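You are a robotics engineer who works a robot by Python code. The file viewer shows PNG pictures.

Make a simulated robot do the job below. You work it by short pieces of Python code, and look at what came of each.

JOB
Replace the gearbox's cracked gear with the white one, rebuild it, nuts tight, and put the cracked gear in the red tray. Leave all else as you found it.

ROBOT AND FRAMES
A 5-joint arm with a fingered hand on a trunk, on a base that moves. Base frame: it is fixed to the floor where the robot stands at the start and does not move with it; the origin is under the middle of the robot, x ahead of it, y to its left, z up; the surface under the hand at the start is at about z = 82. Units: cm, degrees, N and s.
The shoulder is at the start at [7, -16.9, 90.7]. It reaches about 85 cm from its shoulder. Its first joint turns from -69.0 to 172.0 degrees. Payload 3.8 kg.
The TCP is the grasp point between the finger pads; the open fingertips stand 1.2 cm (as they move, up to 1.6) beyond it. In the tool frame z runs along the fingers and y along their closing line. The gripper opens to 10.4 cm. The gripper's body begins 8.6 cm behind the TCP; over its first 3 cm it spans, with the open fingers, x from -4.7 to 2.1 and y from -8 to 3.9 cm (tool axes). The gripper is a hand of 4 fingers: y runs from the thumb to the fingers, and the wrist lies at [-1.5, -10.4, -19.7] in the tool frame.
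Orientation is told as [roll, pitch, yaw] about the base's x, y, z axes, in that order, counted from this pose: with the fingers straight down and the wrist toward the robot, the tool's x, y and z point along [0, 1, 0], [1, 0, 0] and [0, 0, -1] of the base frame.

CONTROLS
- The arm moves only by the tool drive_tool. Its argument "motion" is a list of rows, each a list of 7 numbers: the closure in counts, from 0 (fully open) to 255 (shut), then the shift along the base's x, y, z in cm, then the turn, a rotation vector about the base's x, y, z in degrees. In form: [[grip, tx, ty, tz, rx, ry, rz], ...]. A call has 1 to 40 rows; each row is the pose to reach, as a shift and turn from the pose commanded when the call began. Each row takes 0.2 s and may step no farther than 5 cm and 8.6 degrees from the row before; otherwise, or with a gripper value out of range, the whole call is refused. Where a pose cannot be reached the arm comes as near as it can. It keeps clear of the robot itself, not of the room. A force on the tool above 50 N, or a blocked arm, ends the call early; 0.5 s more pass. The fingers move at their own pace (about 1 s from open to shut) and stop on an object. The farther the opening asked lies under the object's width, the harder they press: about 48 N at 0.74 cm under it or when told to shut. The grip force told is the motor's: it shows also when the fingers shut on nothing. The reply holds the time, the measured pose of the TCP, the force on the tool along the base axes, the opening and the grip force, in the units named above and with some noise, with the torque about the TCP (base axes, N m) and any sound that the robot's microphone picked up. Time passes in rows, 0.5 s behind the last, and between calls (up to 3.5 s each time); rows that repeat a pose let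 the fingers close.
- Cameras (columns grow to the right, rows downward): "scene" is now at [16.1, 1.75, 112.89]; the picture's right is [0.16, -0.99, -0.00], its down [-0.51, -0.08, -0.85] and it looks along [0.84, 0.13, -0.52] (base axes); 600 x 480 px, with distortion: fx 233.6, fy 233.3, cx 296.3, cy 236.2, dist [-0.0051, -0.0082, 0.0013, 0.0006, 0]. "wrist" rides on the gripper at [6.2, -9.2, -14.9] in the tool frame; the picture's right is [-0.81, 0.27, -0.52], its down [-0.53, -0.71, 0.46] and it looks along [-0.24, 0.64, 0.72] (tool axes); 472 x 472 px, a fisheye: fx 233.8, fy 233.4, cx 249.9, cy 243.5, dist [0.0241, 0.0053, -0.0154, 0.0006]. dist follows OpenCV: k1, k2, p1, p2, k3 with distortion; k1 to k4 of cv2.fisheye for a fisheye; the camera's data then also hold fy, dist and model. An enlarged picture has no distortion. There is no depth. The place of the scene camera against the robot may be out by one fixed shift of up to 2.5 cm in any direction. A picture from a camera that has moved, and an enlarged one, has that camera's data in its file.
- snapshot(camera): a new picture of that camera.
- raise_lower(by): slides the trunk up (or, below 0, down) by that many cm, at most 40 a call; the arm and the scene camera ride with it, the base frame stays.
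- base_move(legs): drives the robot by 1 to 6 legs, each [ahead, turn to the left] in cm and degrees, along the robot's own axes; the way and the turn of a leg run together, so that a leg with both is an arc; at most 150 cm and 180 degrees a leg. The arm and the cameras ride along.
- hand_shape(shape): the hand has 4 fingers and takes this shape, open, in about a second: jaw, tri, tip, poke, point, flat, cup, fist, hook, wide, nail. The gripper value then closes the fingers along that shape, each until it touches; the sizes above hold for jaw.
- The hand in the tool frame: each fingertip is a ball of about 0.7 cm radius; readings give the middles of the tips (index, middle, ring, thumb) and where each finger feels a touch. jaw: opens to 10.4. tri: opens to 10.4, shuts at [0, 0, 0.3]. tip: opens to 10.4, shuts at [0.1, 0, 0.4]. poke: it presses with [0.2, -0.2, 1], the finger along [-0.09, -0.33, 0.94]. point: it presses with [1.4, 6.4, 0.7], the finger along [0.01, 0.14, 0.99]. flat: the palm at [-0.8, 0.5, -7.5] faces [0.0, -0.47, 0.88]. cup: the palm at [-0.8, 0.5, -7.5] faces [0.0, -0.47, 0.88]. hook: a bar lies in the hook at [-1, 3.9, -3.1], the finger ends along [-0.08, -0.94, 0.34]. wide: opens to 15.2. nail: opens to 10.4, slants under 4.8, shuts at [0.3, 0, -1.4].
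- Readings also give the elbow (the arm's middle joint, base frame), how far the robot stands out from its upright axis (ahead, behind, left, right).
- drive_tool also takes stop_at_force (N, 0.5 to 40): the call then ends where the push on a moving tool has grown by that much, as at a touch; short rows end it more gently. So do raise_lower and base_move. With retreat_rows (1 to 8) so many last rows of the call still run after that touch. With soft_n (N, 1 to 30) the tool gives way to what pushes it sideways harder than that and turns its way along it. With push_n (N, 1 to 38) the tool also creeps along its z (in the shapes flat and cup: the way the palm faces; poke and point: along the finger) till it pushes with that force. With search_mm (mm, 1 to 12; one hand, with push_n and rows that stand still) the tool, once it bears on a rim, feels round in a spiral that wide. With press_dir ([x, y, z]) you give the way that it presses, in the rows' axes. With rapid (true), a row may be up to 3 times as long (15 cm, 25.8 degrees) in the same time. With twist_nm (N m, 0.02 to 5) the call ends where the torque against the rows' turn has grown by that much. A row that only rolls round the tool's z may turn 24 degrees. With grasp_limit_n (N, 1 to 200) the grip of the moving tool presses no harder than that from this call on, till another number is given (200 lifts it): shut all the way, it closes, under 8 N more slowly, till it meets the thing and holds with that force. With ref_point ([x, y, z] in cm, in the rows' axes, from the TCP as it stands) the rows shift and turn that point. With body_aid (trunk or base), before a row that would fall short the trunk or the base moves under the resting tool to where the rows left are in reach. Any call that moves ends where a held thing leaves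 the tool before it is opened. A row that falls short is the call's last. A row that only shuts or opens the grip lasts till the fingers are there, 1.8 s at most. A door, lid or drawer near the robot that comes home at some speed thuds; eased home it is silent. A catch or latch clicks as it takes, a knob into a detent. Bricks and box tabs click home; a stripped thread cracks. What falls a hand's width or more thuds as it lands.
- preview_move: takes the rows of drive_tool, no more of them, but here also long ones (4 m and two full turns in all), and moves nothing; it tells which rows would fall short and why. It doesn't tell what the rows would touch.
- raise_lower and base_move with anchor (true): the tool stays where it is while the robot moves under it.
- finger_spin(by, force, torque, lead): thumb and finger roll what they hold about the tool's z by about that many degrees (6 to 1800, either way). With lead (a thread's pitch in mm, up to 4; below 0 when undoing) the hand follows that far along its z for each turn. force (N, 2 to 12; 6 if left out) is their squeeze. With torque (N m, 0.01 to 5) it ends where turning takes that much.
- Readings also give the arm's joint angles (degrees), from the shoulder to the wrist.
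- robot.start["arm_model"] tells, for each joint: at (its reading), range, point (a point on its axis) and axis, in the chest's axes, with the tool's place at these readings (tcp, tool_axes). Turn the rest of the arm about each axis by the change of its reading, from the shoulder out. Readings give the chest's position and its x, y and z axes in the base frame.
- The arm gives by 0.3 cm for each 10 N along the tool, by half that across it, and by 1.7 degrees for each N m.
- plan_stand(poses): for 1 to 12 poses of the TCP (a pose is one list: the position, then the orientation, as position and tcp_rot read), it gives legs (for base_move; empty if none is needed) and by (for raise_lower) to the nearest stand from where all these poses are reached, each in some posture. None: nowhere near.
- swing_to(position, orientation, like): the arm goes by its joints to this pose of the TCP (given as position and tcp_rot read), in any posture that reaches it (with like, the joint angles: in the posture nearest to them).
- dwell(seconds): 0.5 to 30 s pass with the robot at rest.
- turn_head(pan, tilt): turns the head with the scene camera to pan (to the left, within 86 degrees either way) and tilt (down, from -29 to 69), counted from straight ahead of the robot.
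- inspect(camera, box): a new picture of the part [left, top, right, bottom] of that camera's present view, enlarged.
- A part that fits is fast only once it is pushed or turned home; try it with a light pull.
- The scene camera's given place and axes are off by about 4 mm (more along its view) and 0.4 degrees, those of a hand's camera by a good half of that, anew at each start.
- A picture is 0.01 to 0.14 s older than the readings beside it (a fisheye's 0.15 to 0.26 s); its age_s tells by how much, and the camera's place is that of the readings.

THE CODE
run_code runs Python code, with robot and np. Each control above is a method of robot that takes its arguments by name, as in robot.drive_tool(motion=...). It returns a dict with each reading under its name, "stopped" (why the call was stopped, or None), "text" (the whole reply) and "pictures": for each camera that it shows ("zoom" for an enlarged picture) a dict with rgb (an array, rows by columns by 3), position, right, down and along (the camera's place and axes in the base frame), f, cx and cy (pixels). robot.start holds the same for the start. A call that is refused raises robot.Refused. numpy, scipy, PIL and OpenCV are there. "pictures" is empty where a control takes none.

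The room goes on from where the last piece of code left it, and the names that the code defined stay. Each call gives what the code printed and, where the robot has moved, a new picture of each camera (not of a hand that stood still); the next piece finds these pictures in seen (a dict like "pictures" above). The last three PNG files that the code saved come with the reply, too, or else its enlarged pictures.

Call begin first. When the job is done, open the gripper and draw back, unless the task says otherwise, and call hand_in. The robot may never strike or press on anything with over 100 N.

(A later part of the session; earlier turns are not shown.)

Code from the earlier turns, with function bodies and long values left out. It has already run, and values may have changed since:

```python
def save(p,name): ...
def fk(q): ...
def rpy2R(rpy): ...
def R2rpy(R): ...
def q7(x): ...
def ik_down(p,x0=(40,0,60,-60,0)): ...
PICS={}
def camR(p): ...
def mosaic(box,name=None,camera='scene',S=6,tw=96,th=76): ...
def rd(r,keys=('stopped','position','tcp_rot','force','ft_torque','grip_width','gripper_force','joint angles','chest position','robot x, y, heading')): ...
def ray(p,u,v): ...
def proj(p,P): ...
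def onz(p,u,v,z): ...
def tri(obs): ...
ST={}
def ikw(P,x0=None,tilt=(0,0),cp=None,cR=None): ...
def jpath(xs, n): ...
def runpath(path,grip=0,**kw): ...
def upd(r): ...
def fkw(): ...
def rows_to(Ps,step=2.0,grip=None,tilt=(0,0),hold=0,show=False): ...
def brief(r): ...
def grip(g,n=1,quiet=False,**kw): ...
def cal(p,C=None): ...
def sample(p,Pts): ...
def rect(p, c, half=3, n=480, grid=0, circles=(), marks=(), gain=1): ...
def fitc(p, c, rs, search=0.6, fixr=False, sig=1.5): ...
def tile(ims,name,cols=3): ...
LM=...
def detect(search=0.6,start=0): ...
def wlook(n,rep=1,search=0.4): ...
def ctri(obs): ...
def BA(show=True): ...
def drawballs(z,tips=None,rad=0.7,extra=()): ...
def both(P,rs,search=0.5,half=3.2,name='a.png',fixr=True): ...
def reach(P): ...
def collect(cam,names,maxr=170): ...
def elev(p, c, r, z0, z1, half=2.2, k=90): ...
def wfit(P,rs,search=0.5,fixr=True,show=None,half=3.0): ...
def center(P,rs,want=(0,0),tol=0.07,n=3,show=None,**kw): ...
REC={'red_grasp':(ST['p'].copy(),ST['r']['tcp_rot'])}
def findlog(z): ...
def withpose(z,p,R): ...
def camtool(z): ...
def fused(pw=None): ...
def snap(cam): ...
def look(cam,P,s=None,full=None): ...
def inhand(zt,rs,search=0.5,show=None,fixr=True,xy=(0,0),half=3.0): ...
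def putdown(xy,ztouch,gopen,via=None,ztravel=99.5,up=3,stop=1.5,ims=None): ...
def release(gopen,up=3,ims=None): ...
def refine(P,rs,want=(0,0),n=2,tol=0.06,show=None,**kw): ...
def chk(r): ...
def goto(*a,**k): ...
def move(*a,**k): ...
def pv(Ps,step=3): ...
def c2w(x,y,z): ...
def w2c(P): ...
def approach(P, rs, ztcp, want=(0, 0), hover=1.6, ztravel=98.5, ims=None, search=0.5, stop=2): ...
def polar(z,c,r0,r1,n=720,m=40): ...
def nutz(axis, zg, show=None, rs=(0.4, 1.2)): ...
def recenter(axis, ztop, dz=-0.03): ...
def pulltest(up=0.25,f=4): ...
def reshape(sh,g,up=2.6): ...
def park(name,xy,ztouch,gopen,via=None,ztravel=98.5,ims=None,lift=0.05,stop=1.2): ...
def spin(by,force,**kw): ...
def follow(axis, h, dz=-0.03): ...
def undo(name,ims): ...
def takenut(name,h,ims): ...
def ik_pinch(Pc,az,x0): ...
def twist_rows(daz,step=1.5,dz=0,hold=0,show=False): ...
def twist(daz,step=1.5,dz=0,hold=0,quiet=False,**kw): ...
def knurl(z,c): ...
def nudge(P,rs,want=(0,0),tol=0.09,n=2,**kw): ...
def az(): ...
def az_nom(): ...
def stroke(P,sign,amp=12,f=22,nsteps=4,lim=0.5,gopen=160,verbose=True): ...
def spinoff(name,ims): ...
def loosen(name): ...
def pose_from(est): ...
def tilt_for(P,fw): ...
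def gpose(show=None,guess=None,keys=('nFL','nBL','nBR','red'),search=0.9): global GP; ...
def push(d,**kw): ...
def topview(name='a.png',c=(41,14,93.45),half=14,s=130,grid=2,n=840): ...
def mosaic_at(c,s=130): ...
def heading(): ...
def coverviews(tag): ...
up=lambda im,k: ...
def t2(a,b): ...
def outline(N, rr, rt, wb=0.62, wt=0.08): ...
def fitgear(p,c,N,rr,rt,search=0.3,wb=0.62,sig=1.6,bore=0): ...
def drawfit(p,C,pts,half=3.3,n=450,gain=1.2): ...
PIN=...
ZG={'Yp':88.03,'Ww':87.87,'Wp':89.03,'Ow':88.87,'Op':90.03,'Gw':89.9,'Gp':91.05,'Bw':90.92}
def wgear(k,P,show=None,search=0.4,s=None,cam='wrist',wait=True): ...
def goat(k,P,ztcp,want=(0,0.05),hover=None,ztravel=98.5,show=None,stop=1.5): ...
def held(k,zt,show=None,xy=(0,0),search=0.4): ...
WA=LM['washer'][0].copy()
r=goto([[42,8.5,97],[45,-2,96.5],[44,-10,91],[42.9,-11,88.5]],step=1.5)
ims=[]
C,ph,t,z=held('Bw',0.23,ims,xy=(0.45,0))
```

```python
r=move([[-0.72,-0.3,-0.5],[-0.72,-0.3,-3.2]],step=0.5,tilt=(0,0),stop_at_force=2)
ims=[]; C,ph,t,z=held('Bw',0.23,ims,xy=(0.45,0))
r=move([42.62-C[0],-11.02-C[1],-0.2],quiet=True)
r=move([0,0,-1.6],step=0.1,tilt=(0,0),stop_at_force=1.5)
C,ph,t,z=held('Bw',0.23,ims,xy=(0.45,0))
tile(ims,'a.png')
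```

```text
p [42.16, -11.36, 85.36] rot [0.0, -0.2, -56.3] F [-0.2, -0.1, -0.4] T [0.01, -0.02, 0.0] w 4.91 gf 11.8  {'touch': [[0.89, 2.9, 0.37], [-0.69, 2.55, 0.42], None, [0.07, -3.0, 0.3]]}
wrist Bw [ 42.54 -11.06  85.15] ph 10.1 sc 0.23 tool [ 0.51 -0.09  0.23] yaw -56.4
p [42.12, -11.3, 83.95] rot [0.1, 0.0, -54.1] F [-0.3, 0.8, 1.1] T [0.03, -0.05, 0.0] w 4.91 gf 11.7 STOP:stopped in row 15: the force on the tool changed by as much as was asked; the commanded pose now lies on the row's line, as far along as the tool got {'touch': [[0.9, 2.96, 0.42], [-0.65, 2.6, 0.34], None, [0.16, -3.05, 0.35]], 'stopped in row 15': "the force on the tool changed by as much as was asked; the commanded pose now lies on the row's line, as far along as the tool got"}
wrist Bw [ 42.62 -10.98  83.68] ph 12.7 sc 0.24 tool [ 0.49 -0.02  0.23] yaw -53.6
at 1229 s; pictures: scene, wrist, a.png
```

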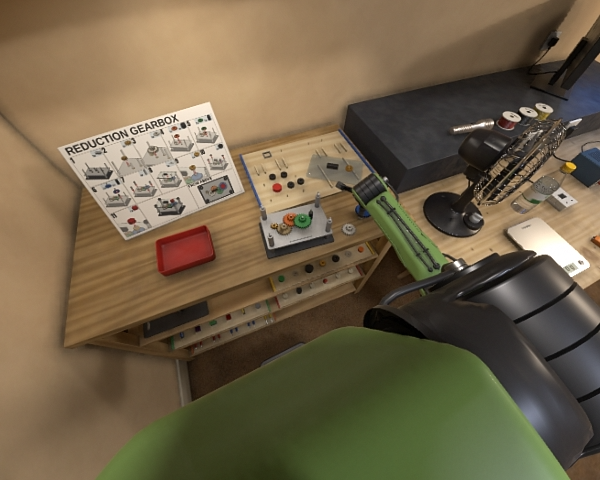

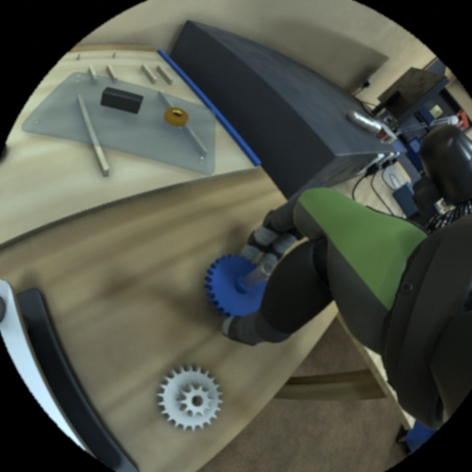

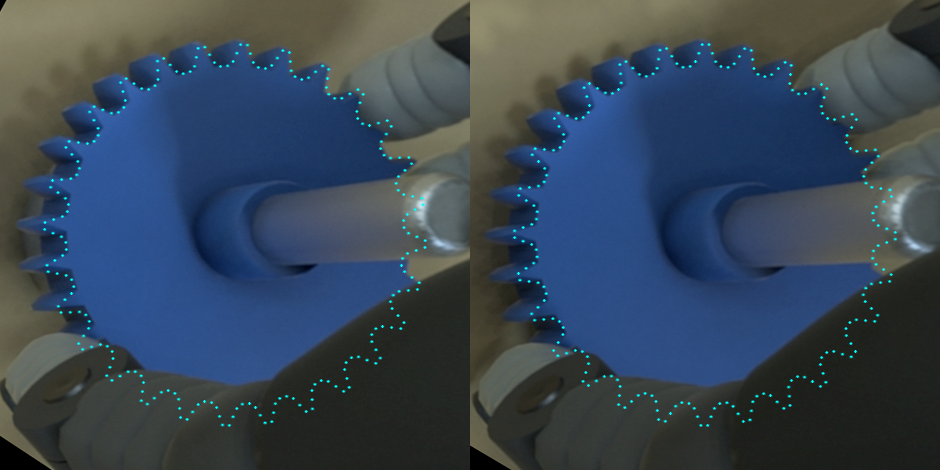

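```python
REC['B_park']=(fused(),ST['r']['tcp_rot'])
r=grip(80,n=2); ims=[]
C,ph,t,z=held('Bw',0.23,ims,xy=(0.45,0))
r=move([[0,0,6]],step=0.6,tilt=(0,0),stop_at_force=3)
r=goto([[47,-12,93],[54,-12,99]],quiet=True); upd(robot.dwell(seconds=0.5))
C,ph,t,z=wgear('Bw',[42.6,-11,83.75],ims,cam='scene')
PICS['open3']=mosaic_at([41,14,89],s=100)
tile(ims,'a.png'); tile([up(PICS['open3']['rgb'],2)],'b.png')
```

```text
p [42.16, -11.27, 83.94] rot [0.0, -0.2, -53.6] F [0.7, -1.0, -0.6] T [0.02, -0.04, 0.0] w 7.25 gf 0.2  {'mean force': [0.1, -0.04, 0.23]}
wrist Bw [ 42.59 -11.    83.67] ph 11.8 sc 0.28 tool [ 0.46 -0.03  0.23] yaw -53.6
p [42.26, -11.27, 90.01] rot [0.1, -0.1, -63.3] F [0.1, -0.3, -1.4] T [-0.01, -0.01, 0.0] w 7.26 gf 0.0  
scene Bw [ 42.65 -10.98  83.75] ph 11.5 sc 0.34 tool [-8.23 -7.85 15.31] yaw -51.6
at 1236 s; pictures: scene, wrist, a.png, b.png
```

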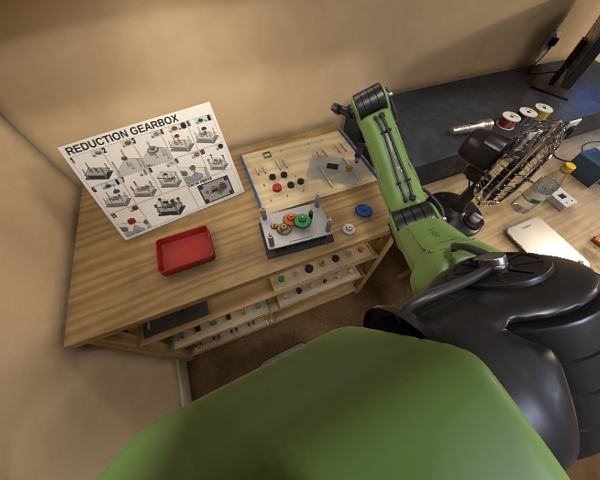

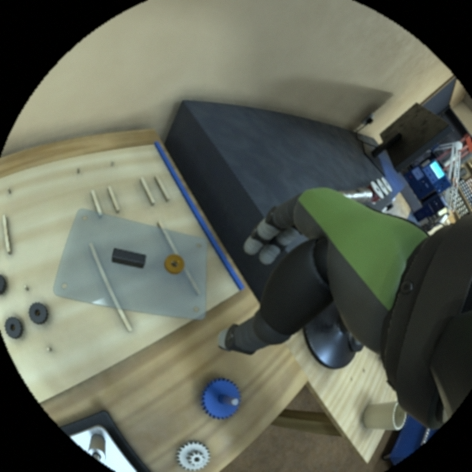

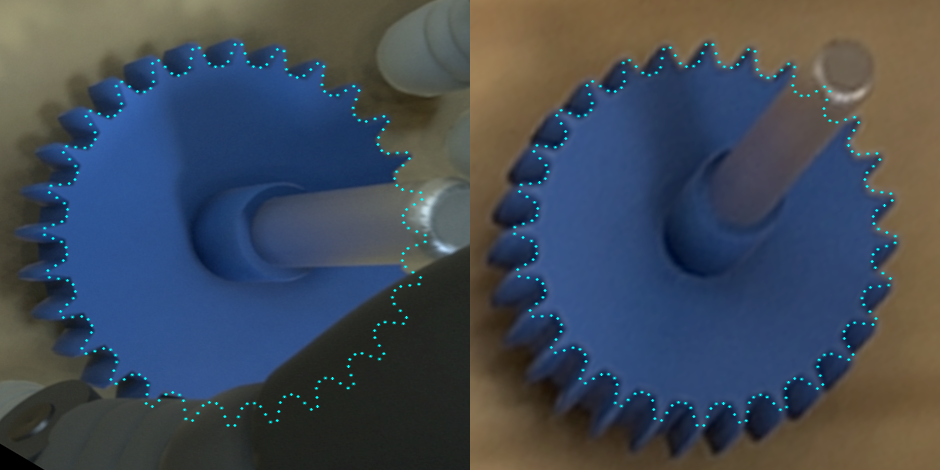

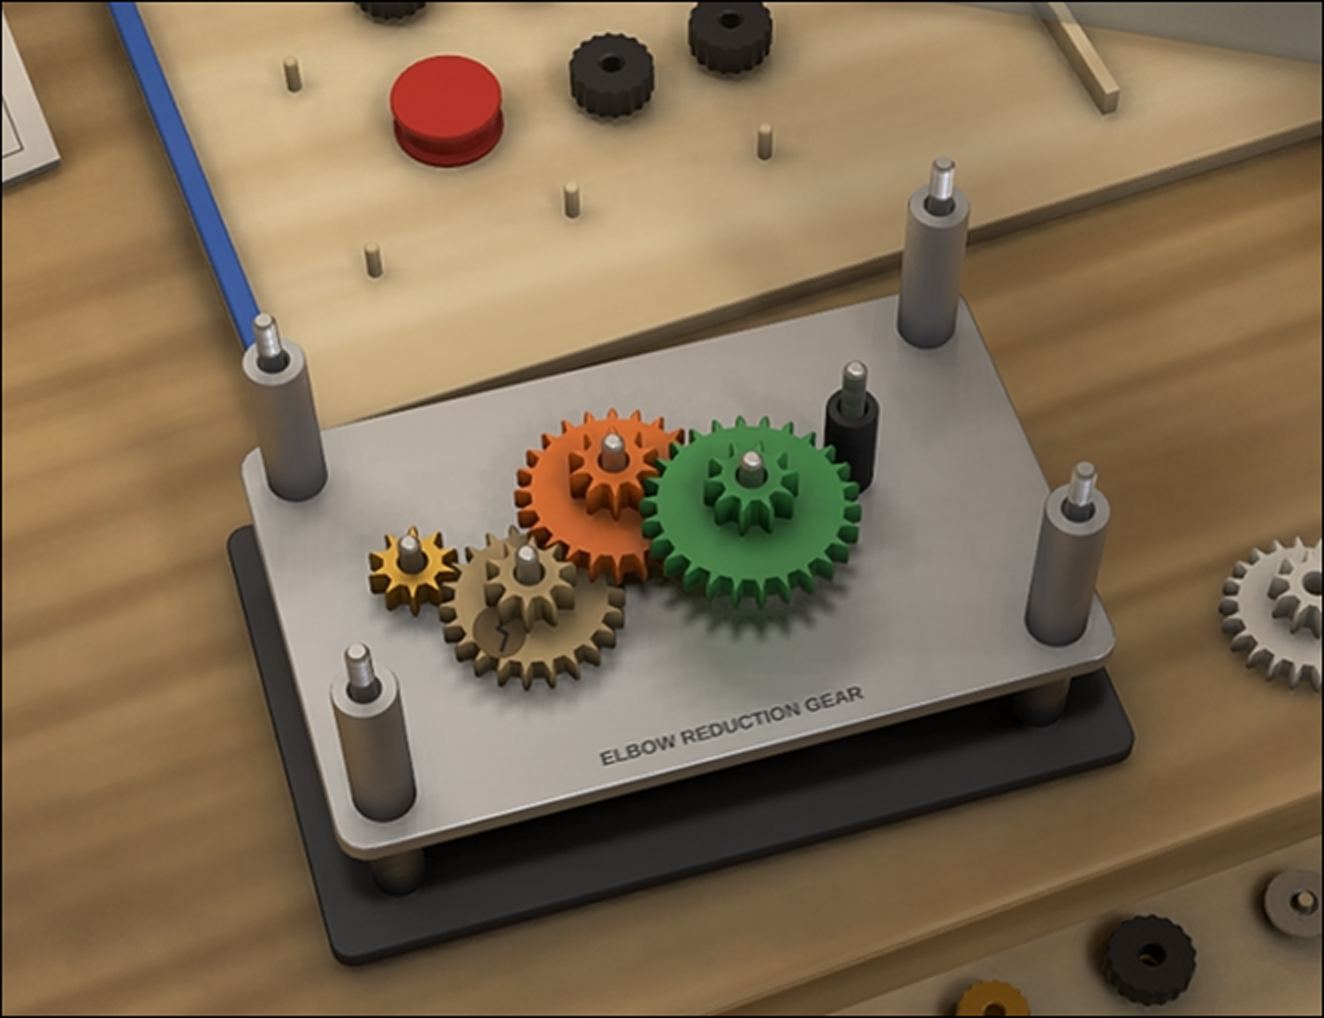

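```python
def takegear(g,P,f=12,ims=None,want=(0,0.05),dz=0.15,ztravel=98.0,gopen=172):
    # P: centre of the pinion's top face
    grip(gopen,quiet=True)
    C,ph,t,z=goat(g+'p',P,P[2]+dz,want=want,show=None,ztravel=ztravel)
    r=grip(255,n=5,grasp_limit_n=f); print(r['fingertips'])
    C,ph,t,z=wgear(g+'p',P,ims); C2,ph2,t2_,z2=wgear(g+'w',np.array(P)-[0,0,1.16],ims,wait=False)
    REC[g+'_grasp']=(z['tcp'],z['tR'],t,ph,t2_,ph2)
    return t
ims=[]; t=takegear('G',[*PIN['G'],ZG['Gp']],ims=ims)
tile(ims,'a.png')
```

```text
wrist Gp [39.97 11.91 91.05] ph 8.5 sc 0.37 tool [0.05 0.09 2.11] yaw -3.4
p [39.97, 11.9, 91.27] rot [-0.1, -0.3, -2.4] F [0.2, 0.5, 0.0] T [0.02, 0.01, 0.02] w 3.28 gf 0.0  
wrist Gp [40.02 11.87 91.05] ph 9.2 sc 0.38 tool [0.01 0.06 0.24] yaw -2.4
p [40.0, 11.92, 91.29] rot [0.0, -0.3, -2.4] F [0.8, 0.4, 0.3] T [-0.02, -0.03, 0.0] w 1.44 gf 8.9  {'mean force': [0.22, 0.11, 0.38], 'touch': [[0.55, 1.17, 0.45], [-0.49, 1.02, 0.35], None, [-0.07, -1.18, 0.34]]}
[[0.9, 1.25, 0.43], [-0.84, 1.22, 0.44], [-2.55, -0.64, -6.1], [-0.08, -1.6, 0.32]]
wrist Gp [40.02 11.83 91.05] ph 14.6 sc 0.36 tool [-0.06  0.04  0.24] yaw -2.4
wrist Gw [40.08 11.83 89.89] ph 10.8 sc 0.27 tool [-0.06  0.09  1.4 ] yaw -2.4
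at 1249 s; pictures: scene, wrist, a.png
```

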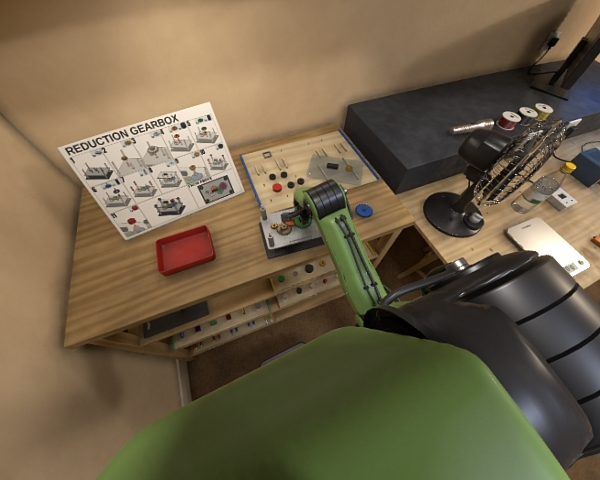

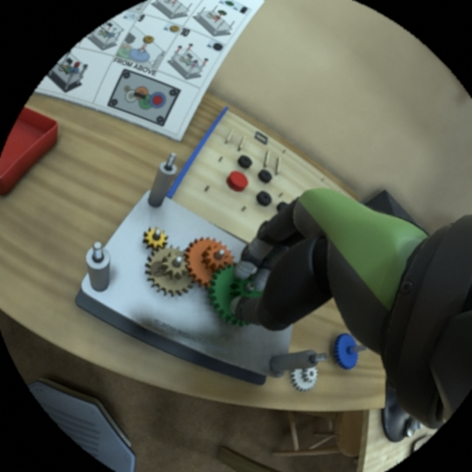

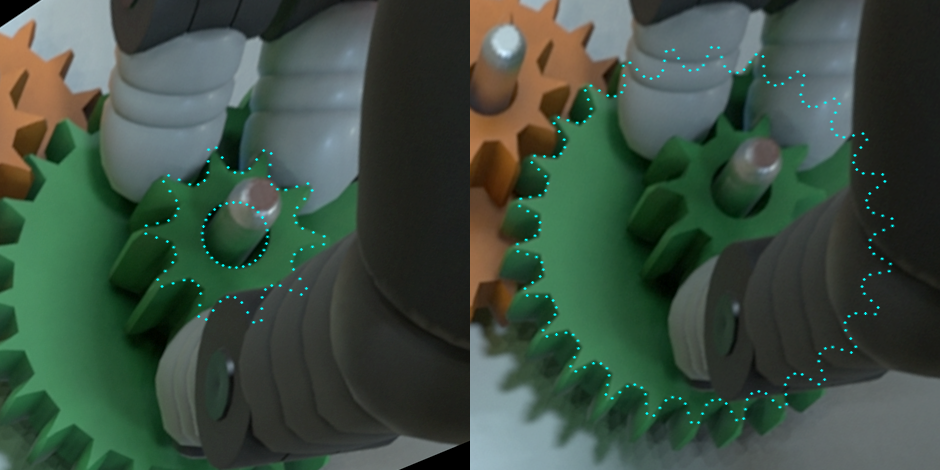

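```python
def liftgear(g,ims,h=3.4):
    zt=REC[g+'_grasp'][2][2]
    r=move([0,0,1.2],step=0.1,stop_at_force=3,tilt=(0,0),hold=2); held(g+'p',zt)
    if r['stopped']: return False
    r=move([0,0,h-1.2],step=0.15,stop_at_force=3,tilt=(0,0),hold=2); held(g+'p',zt,ims); held(g+'w',zt+1.16,ims)
    return not r['stopped']
ims=[]; ok=liftgear('G',ims); ims.append(look('wrist',[*PIN['G'],90],s=130)['rgb']); tile(ims,'a.png'); print(ok)
```

```text
p [39.92, 11.91, 92.43] rot [-0.1, 0.2, -2.7] F [1.4, 0.0, -1.2] T [-0.01, 0.01, 0.0] w 1.33 gf 8.5  {'mean force': [0.46, -0.2, -0.44], 'touch': [[0.47, 1.11, 0.43], [-0.51, 1.02, 0.42], None, [-0.2, -1.2, 0.35]]}
wrist Gp [39.95 11.86 92.14] ph 15.2 sc 0.34 tool [-0.09  0.03  0.24] yaw -2.6
p [39.94, 11.92, 94.51] rot [-0.1, 0.1, -3.3] F [-0.4, -0.4, -0.2] T [0.02, -0.01, 0.05] w 1.45 gf 8.2  {'mean force': [-0.34, -0.09, -0.14], 'touch': [[0.64, 1.01, 0.4], [-0.65, 1.02, 0.36], None, [-0.11, -1.21, 0.27]]}
wrist Gp [40.   11.77 94.29] ph 13.6 sc 0.35 tool [-0.13  0.08  0.24] yaw -3.3
wrist Gw [39.67 12.04 93.12] ph 9.8 sc 0.28 tool [ 0.12 -0.25  1.4 ] yaw -3.3
True
at 1257 s; pictures: scene, wrist, a.png
```

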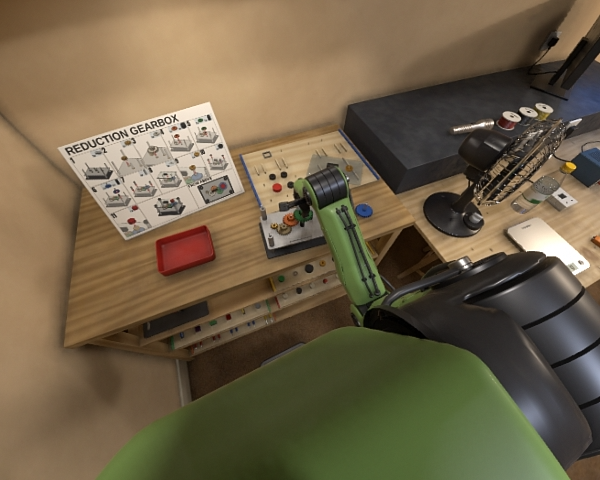

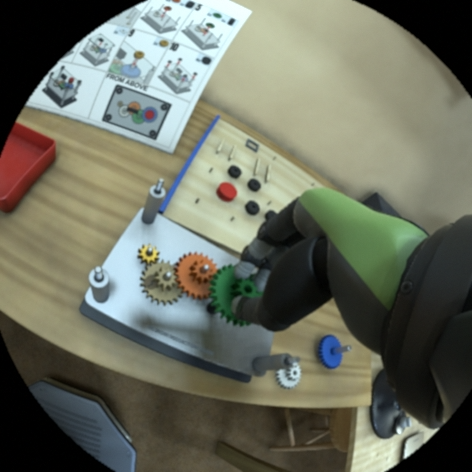

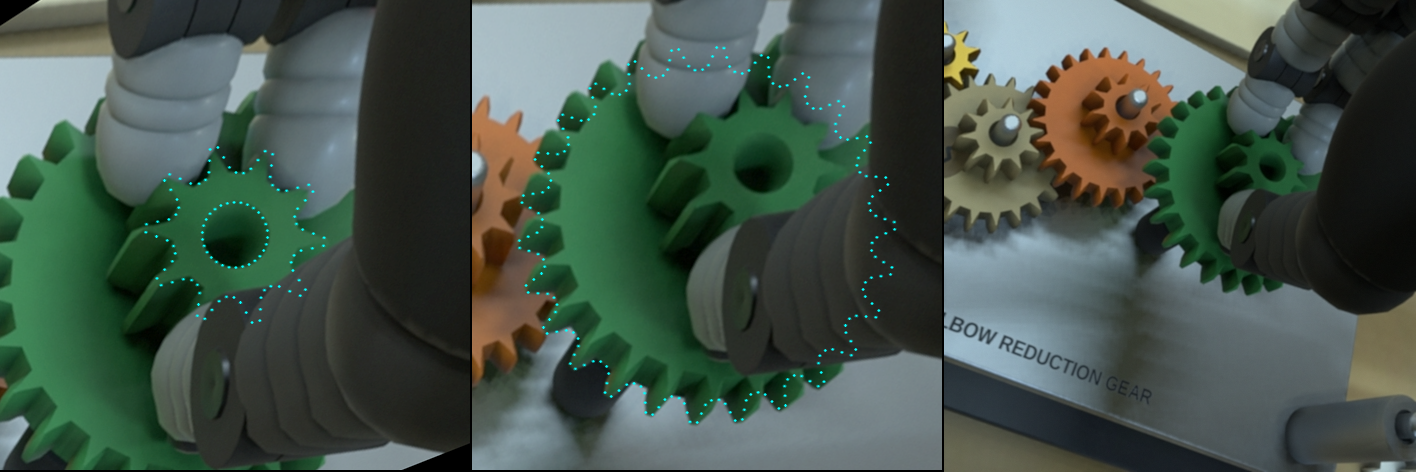

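```python
move([0,0,3.3],step=0.6,tilt=(0,0),quiet=True)
ims=[]; park('G',(49.5,-4.0),84.3,170,ims=ims,ztravel=97.8,lift=0); tile(ims,'a.png',3)
ims=[]; t=takegear('O',[*PIN['O'],ZG['Op']],ims=ims,dz=0.1)
tile(ims,'b.png')
```

```text
p [49.53, -3.99, 84.04] rot [0.0, -0.1, -31.6] F [0.1, 0.6, 0.5] T [-0.01, -0.01, -0.02] w 1.34 gf 8.4 STOP:stopped in row 16: the force on the tool changed by as much as was asked; the commanded pose now lies on the row's line, as far along as the tool got {'touch': [[0.54, 1.13, 0.41], [-0.48, 0.98, 0.39], None, [-0.1, -1.08, 0.31]], 'stopped in row 16': "the force on the tool changed by as much as was asked; the commanded pose now lies on the row's line, as far along as the tool got"}
p [49.54, -3.99, 84.02] rot [0.0, 0.0, -31.6] F [0.1, -0.2, 0.8] T [0.0, 0.01, 0.0] w 3.5 gf 0.1  {'mean force': [0.0, 0.26, 0.52]}
p [49.54, -4.03, 87.02] rot [0.0, -0.1, -33.7] F [-0.3, 0.1, 0.4] T [-0.05, 0.0, -0.03] w 3.5 gf 0.1  
G (array([49.48, -4.07, 83.99]), [0.0, -0.1, -31.6])
wrist Op [42.15 14.95 90.03] ph 19.9 sc 0.38 tool [0.01 0.15 2.27] yaw 3.4
p [42.14, 14.84, 90.21] rot [-0.2, 0.1, 3.7] F [0.6, 0.7, 0.1] T [0.03, -0.02, -0.02] w 3.45 gf 0.1 STOP:stopped in row 12: the force on the tool changed by as much as was asked; the commanded pose now lies on the row's line, as far along as the tool got {'touch': [None, [-0.56, 2.2, 1.16], None, None], 'stopped in row 12': "the force on the tool changed by as much as was asked; the commanded pose now lies on the row's line, as far along as the tool got"}
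wrist Op [42.15 14.84 90.03] ph 21.8 sc 0.36 tool [0.04 0.06 0.15] yaw 3.7
p [42.0, 14.75, 90.28] rot [-0.1, 0.1, 3.7] F [0.5, -1.8, 0.9] T [0.01, 0.0, 0.01] w 2.04 gf 8.3  {'mean force': [0.31, -0.29, 0.83], 'touch': [[0.45, 1.19, 0.33], [-0.62, 0.85, 0.39], None, [0.07, -1.22, 0.29]]}
[[0.75, 1.69, 0.27], [-0.87, 1.1, 0.29], [-2.52, -0.72, -6.02], [0.11, -1.66, 0.14]]
wrist Op [42.11 14.93 90.03] ph 12.7 sc 0.39 tool [0.13 0.1  0.22] yaw 3.8
wrist Ow [42.15 14.92 88.87] ph 6.6 sc 0.28 tool [0.13 0.14 1.38] yaw 3.8
at 1282 s; pictures: scene, wrist, a.png, b.png
```

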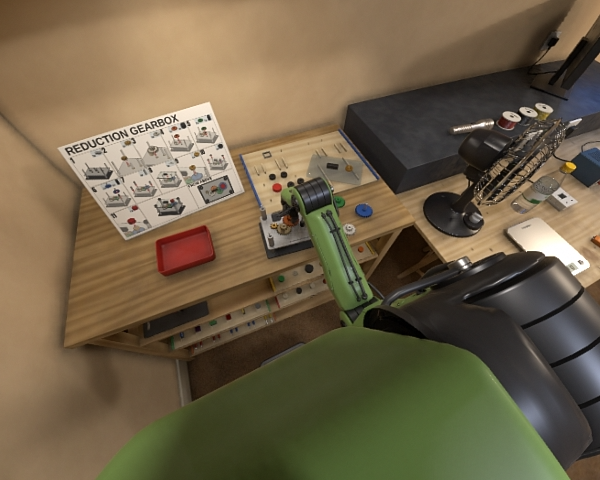

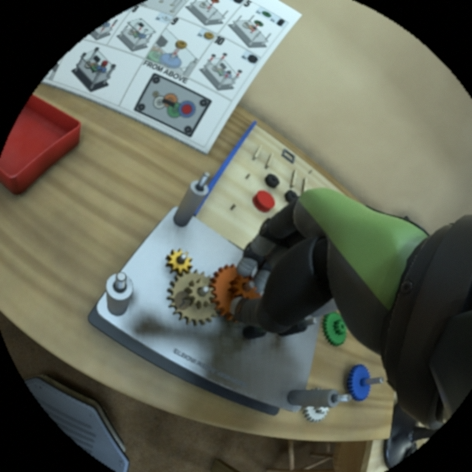

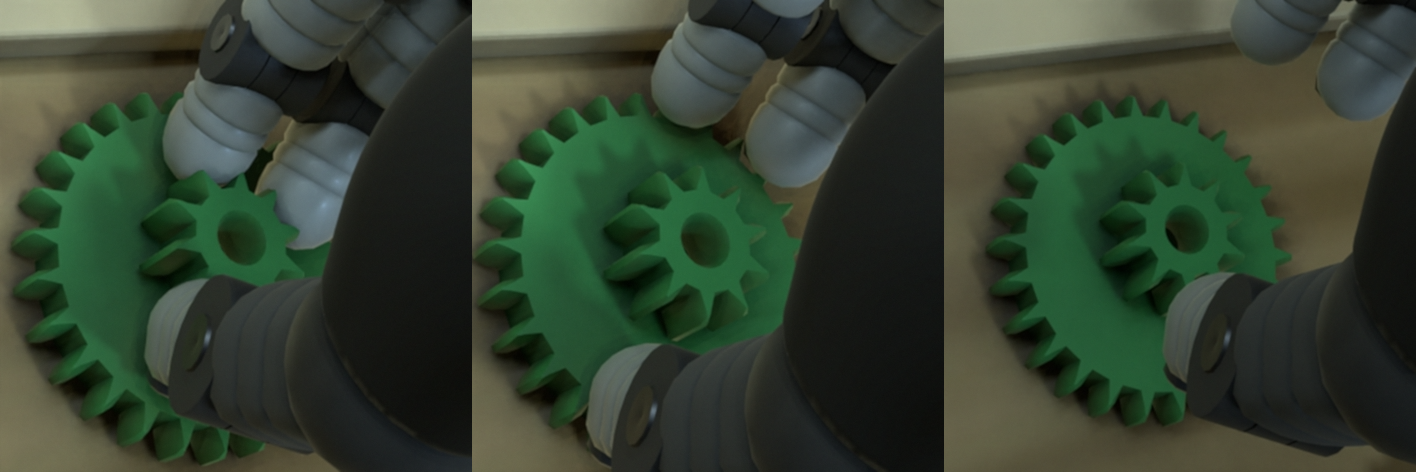

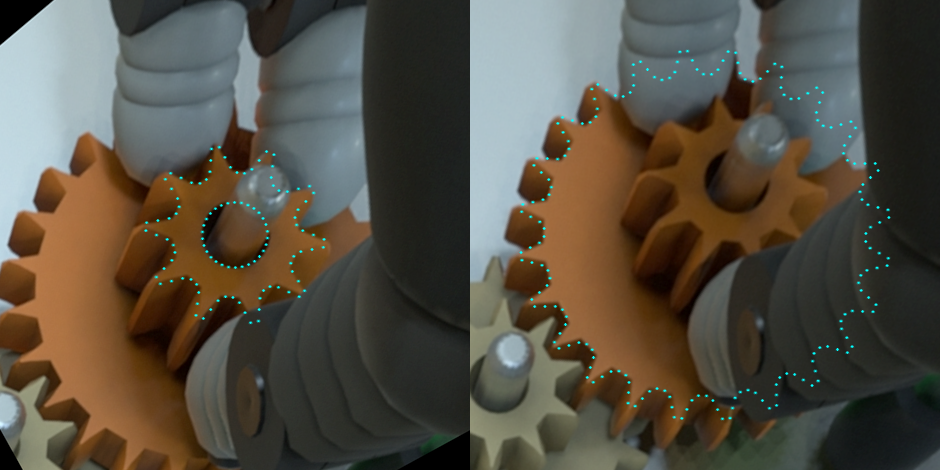

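```python
grip(175,n=2,quiet=True); move([0,0,0.1],quiet=True)
ZG={k:v+0.15 for k,v in ZG.items()}
P=np.array([*PIN['O'],ZG['Op']]); C,ph,t,z=wgear('Op',P)
e=z['tR']@np.array([t[0],t[1]-0.0,0]); e[2]=0
if np.linalg.norm(e)>0.1: move(e*0.8,quiet=True); C,ph,t,z=wgear('Op',P)
r=grip(255,n=6,grasp_limit_n=12); print(r['fingertips']); ims=[]
C,ph,t,z=wgear('Op',P,ims); REC['O_grasp']=(z['tcp'],z['tR'],t,ph)
ok=liftgear('O',ims); tile(ims,'a.png'); print(ok)
```

```text
wrist Op [41.98 14.96 90.18] ph 15.6 sc 0.38 tool [0.14 0.   0.14] yaw 3.7
wrist Op [41.93 14.96 90.18] ph 15.5 sc 0.39 tool [ 0.05 -0.09  0.08] yaw 3.8
p [42.0, 14.96, 90.3] rot [-0.1, 0.1, 3.8] F [-0.8, 1.0, -0.3] T [0.02, 0.02, -0.01] w 1.63 gf 8.7  {'mean force': [-0.57, 0.47, 0.11], 'touch': [[0.58, 0.94, 0.46], [-0.57, 0.98, 0.21], None, [-0.09, -1.04, 0.32]]}
[[0.9, 1.26, 0.32], [-0.85, 1.32, 0.26], [-2.51, -0.52, -6.38], [0.03, -1.54, 0.27]]
wrist Op [42.   14.9  90.18] ph 19.8 sc 0.37 tool [-0.03 -0.01  0.07] yaw 3.8
p [41.99, 15.12, 91.47] rot [-0.2, 0.1, 3.8] F [0.0, 1.2, -1.7] T [0.03, -0.02, -0.02] w 1.7 gf 8.1  {'mean force': [-0.92, 1.29, -0.87], 'touch': [[0.51, 1.13, 0.4], [-0.61, 1.03, 0.29], None, [-0.11, -1.11, 0.41]]}
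wrist Op [41.99 14.95 91.43] ph 22.3 sc 0.38 tool [-0.08  0.03  0.07] yaw 3.8
p [42.06, 14.93, 93.81] rot [-0.2, -0.4, 3.8] F [-0.1, -0.1, 0.6] T [0.02, 0.0, 0.03] w 1.54 gf 8.5  {'mean force': [0.36, -0.04, 0.23], 'touch': [[0.55, 1.02, 0.33], [-0.63, 1.14, 0.28], None, [-0.07, -1.05, 0.36]]}
wrist Op [42.01 14.84 93.66] ph 22.3 sc 0.39 tool [-0.07  0.04  0.07] yaw 3.8
wrist Ow [41.69 15.03 92.5 ] ph 1.2 sc 0.30 tool [ 0.14 -0.28  1.23] yaw 3.8
True
at 1297 s; pictures: scene, wrist, a.png
```

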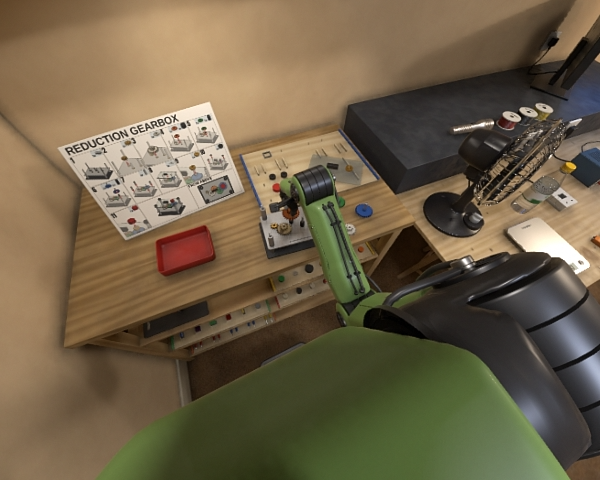

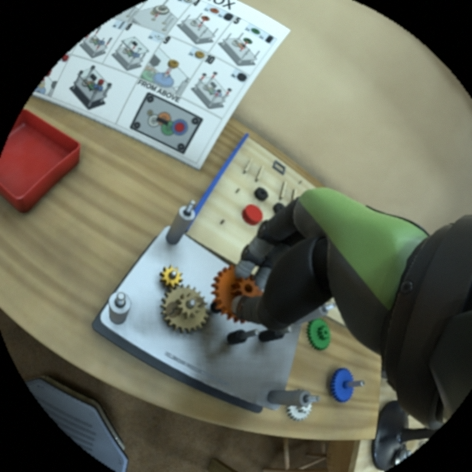

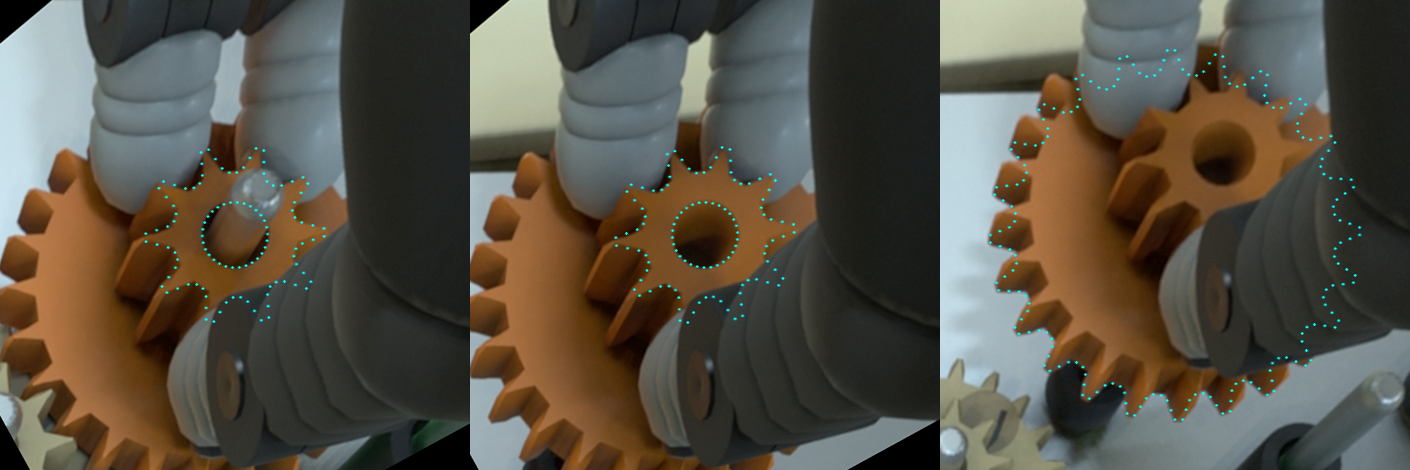

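```python
move([0,0,4],step=0.6,tilt=(0,0),quiet=True)
ims=[]; park('O',(43.5,-4.0),84.0,170,ims=ims,ztravel=97.6,lift=0); tile(ims,'a.png',3)
ims=[]; t=takegear('W',[*PIN['W'],ZG['Wp']],ims=ims,dz=0.13,want=(0,0.02),ztravel=97.6)
tile(ims,'b.png')
```

```text
p [43.47, -4.1, 84.02] rot [-0.2, 0.1, -34.0] F [0.5, 0.3, 0.3] T [0.02, 0.06, -0.01] w 1.65 gf 12.2 STOP:stopped in row 13: the force on the tool changed by as much as was asked; the commanded pose now lies on the row's line, as far along as the tool got {'touch': [[0.7, 0.97, 0.25], [-0.61, 1.01, 0.4], None, [-0.01, -1.05, 0.19]], 'stopped in row 13': "the force on the tool changed by as much as was asked; the commanded pose now lies on the row's line, as far along as the tool got"}
p [43.47, -4.12, 84.05] rot [-0.2, 0.0, -34.0] F [0.8, 0.5, -0.6] T [0.01, 0.0, 0.01] w 3.6 gf 0.1  {'mean force': [-0.02, -0.14, 0.91], 'touch': [None, [-0.69, 2.25, 1.22], None, None]}
p [43.53, -4.16, 86.91] rot [0.1, 0.1, -37.3] F [0.4, 0.3, 0.0] T [0.0, 0.0, 0.01] w 3.62 gf 0.0  
O (array([43.48, -4.09, 83.97]), [-0.2, 0.1, -34.0])
wrist Wp [39.97 17.7  89.18] ph 23.1 sc 0.39 tool [0.01 0.02 2.37] yaw 10.1
p [40.15, 17.62, 89.33] rot [0.0, -0.1, 10.0] F [-0.5, -0.3, -0.1] T [0.0, 0.03, 0.01] w 3.49 gf 0.0  
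wrist Wp [39.92 17.65 89.18] ph 23.1 sc 0.38 tool [ 0.02 -0.11  0.12] yaw 10.1
wrist Wp [39.97 17.71 89.18] ph 23.0 sc 0.38 tool [-0.02  0.04  0.11] yaw 10.1
p [39.9, 17.72, 89.35] rot [0.1, -0.1, 10.0] F [1.9, -0.7, 0.8] T [0.0, 0.0, 0.0] w 1.53 gf 11.8  {'mean force': [0.89, 0.33, 0.17], 'touch': [[0.7, 1.04, 0.38], [-0.6, 1.07, 0.25], None, [-0.02, -1.07, 0.19]]}
[[0.87, 1.3, 0.35], [-0.99, 1.27, 0.26], [-2.53, -0.53, -6.47], [-0.06, -1.59, 0.26]]
wrist Wp [39.93 17.72 89.18] ph 27.8 sc 0.34 tool [ 0.   -0.02  0.08] yaw 10.1
wrist Ww [39.98 17.69 88.02] ph 9.8 sc 0.26 tool [-0.04  0.02  1.24] yaw 10.1
at 1325 s; pictures: scene, wrist, a.png, b.png
```

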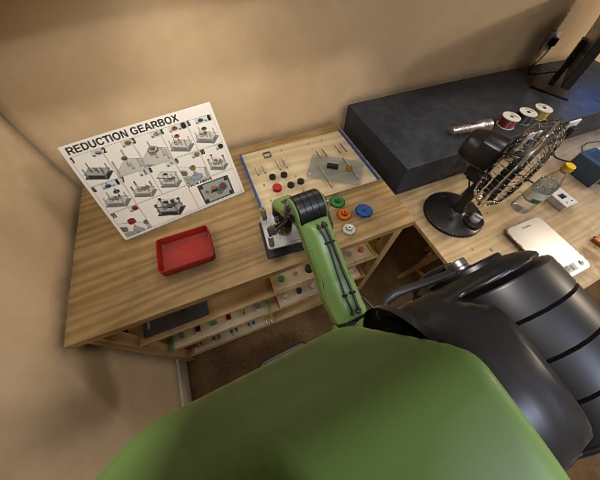

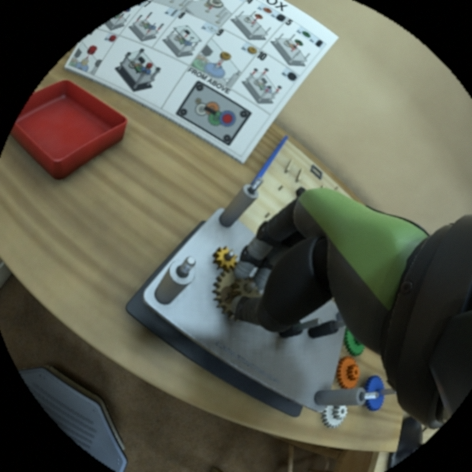

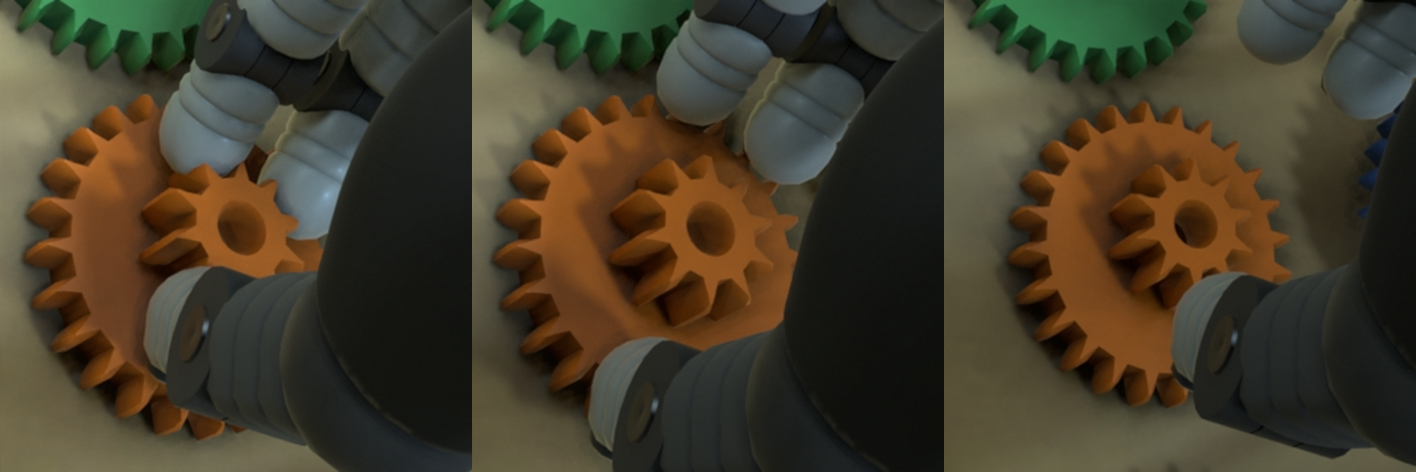

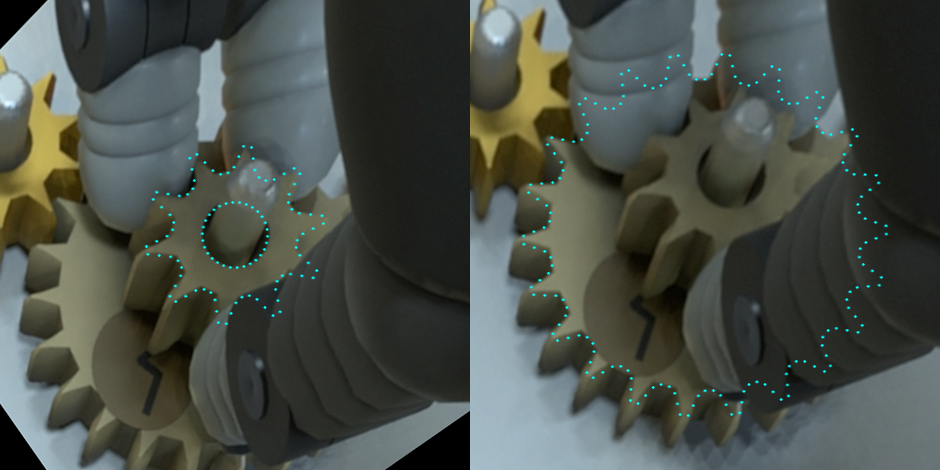

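```python
ims=[]; ok=liftgear('W',ims,h=3.6); tile(ims,'a.png'); print(ok)
if ok:
    move([0,0,4.5],step=0.6,tilt=(0,0),quiet=True)
    ims=[]; park('crack',(49.8,-11.0),84.03,170,ims=ims,ztravel=97.4,lift=0); tile(ims,'b.png',3)
    goto([[50,-11,92],[55,-13,99]],quiet=True); upd(robot.dwell(seconds=0.5))
    PICS['open4']=mosaic_at([42,6,87],s=150); tile([up(PICS['open4']['rgb'],1.5)],'c.png')
```

```text
p [39.9, 17.76, 90.55] rot [-0.1, -0.1, 10.5] F [1.4, 0.4, 0.1] T [0.0, -0.01, -0.03] w 1.54 gf 12.2  {'mean force': [0.27, 0.35, -0.18], 'touch': [[0.68, 1.04, 0.42], [-0.61, 0.89, 0.32], None, [0.02, -1.1, 0.28]]}
wrist Wp [39.91 17.74 90.38] ph 28.1 sc 0.37 tool [ 0.   -0.02  0.08] yaw 10.5
p [39.99, 17.71, 93.04] rot [-0.1, -0.1, 10.5] F [-0.3, 0.0, -1.1] T [0.0, 0.02, 0.05] w 1.53 gf 11.6  {'mean force': [-0.08, -0.21, -0.09], 'touch': [[0.74, 1.03, 0.35], [-0.55, 1.06, 0.42], None, [0.01, -1.08, 0.33]]}
wrist Wp [39.9  17.67 92.91] ph 28.7 sc 0.37 tool [-0.01 -0.03  0.08] yaw 10.5
wrist Ww [39.58 17.86 91.75] ph 10.5 sc 0.26 tool [ 0.24 -0.31  1.24] yaw 10.5
True
p [49.83, -11.1, 84.07] rot [-0.3, 0.2, -45.2] F [-0.3, 0.3, 0.2] T [0.02, 0.03, 0.0] w 1.54 gf 12.2 STOP:stopped in row 11: the force on the tool changed by as much as was asked; the commanded pose now lies on the row's line, as far along as the tool got {'touch': [[0.48, 0.98, 0.41], [-0.53, 1.08, 0.41], None, [0.03, -1.01, 0.32]], 'stopped in row 11': "the force on the tool changed by as much as was asked; the commanded pose now lies on the row's line, as far along as the tool got"}
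p [49.83, -11.13, 84.03] rot [-0.3, 0.2, -45.2] F [0.1, -0.4, -0.7] T [0.0, 0.02, 0.02] w 3.58 gf 0.1  {'mean force': [-0.29, -0.02, 0.43]}
p [49.62, -11.12, 87.02] rot [0.0, -0.2, -48.4] F [-0.5, 0.4, -0.7] T [0.03, -0.01, -0.01] w 3.58 gf 0.0  
crack (array([ 49.76, -11.11,  84.07]), [-0.3, 0.2, -45.2])
at 1349 s; pictures: scene, wrist, a.png, b.png, c.png
```

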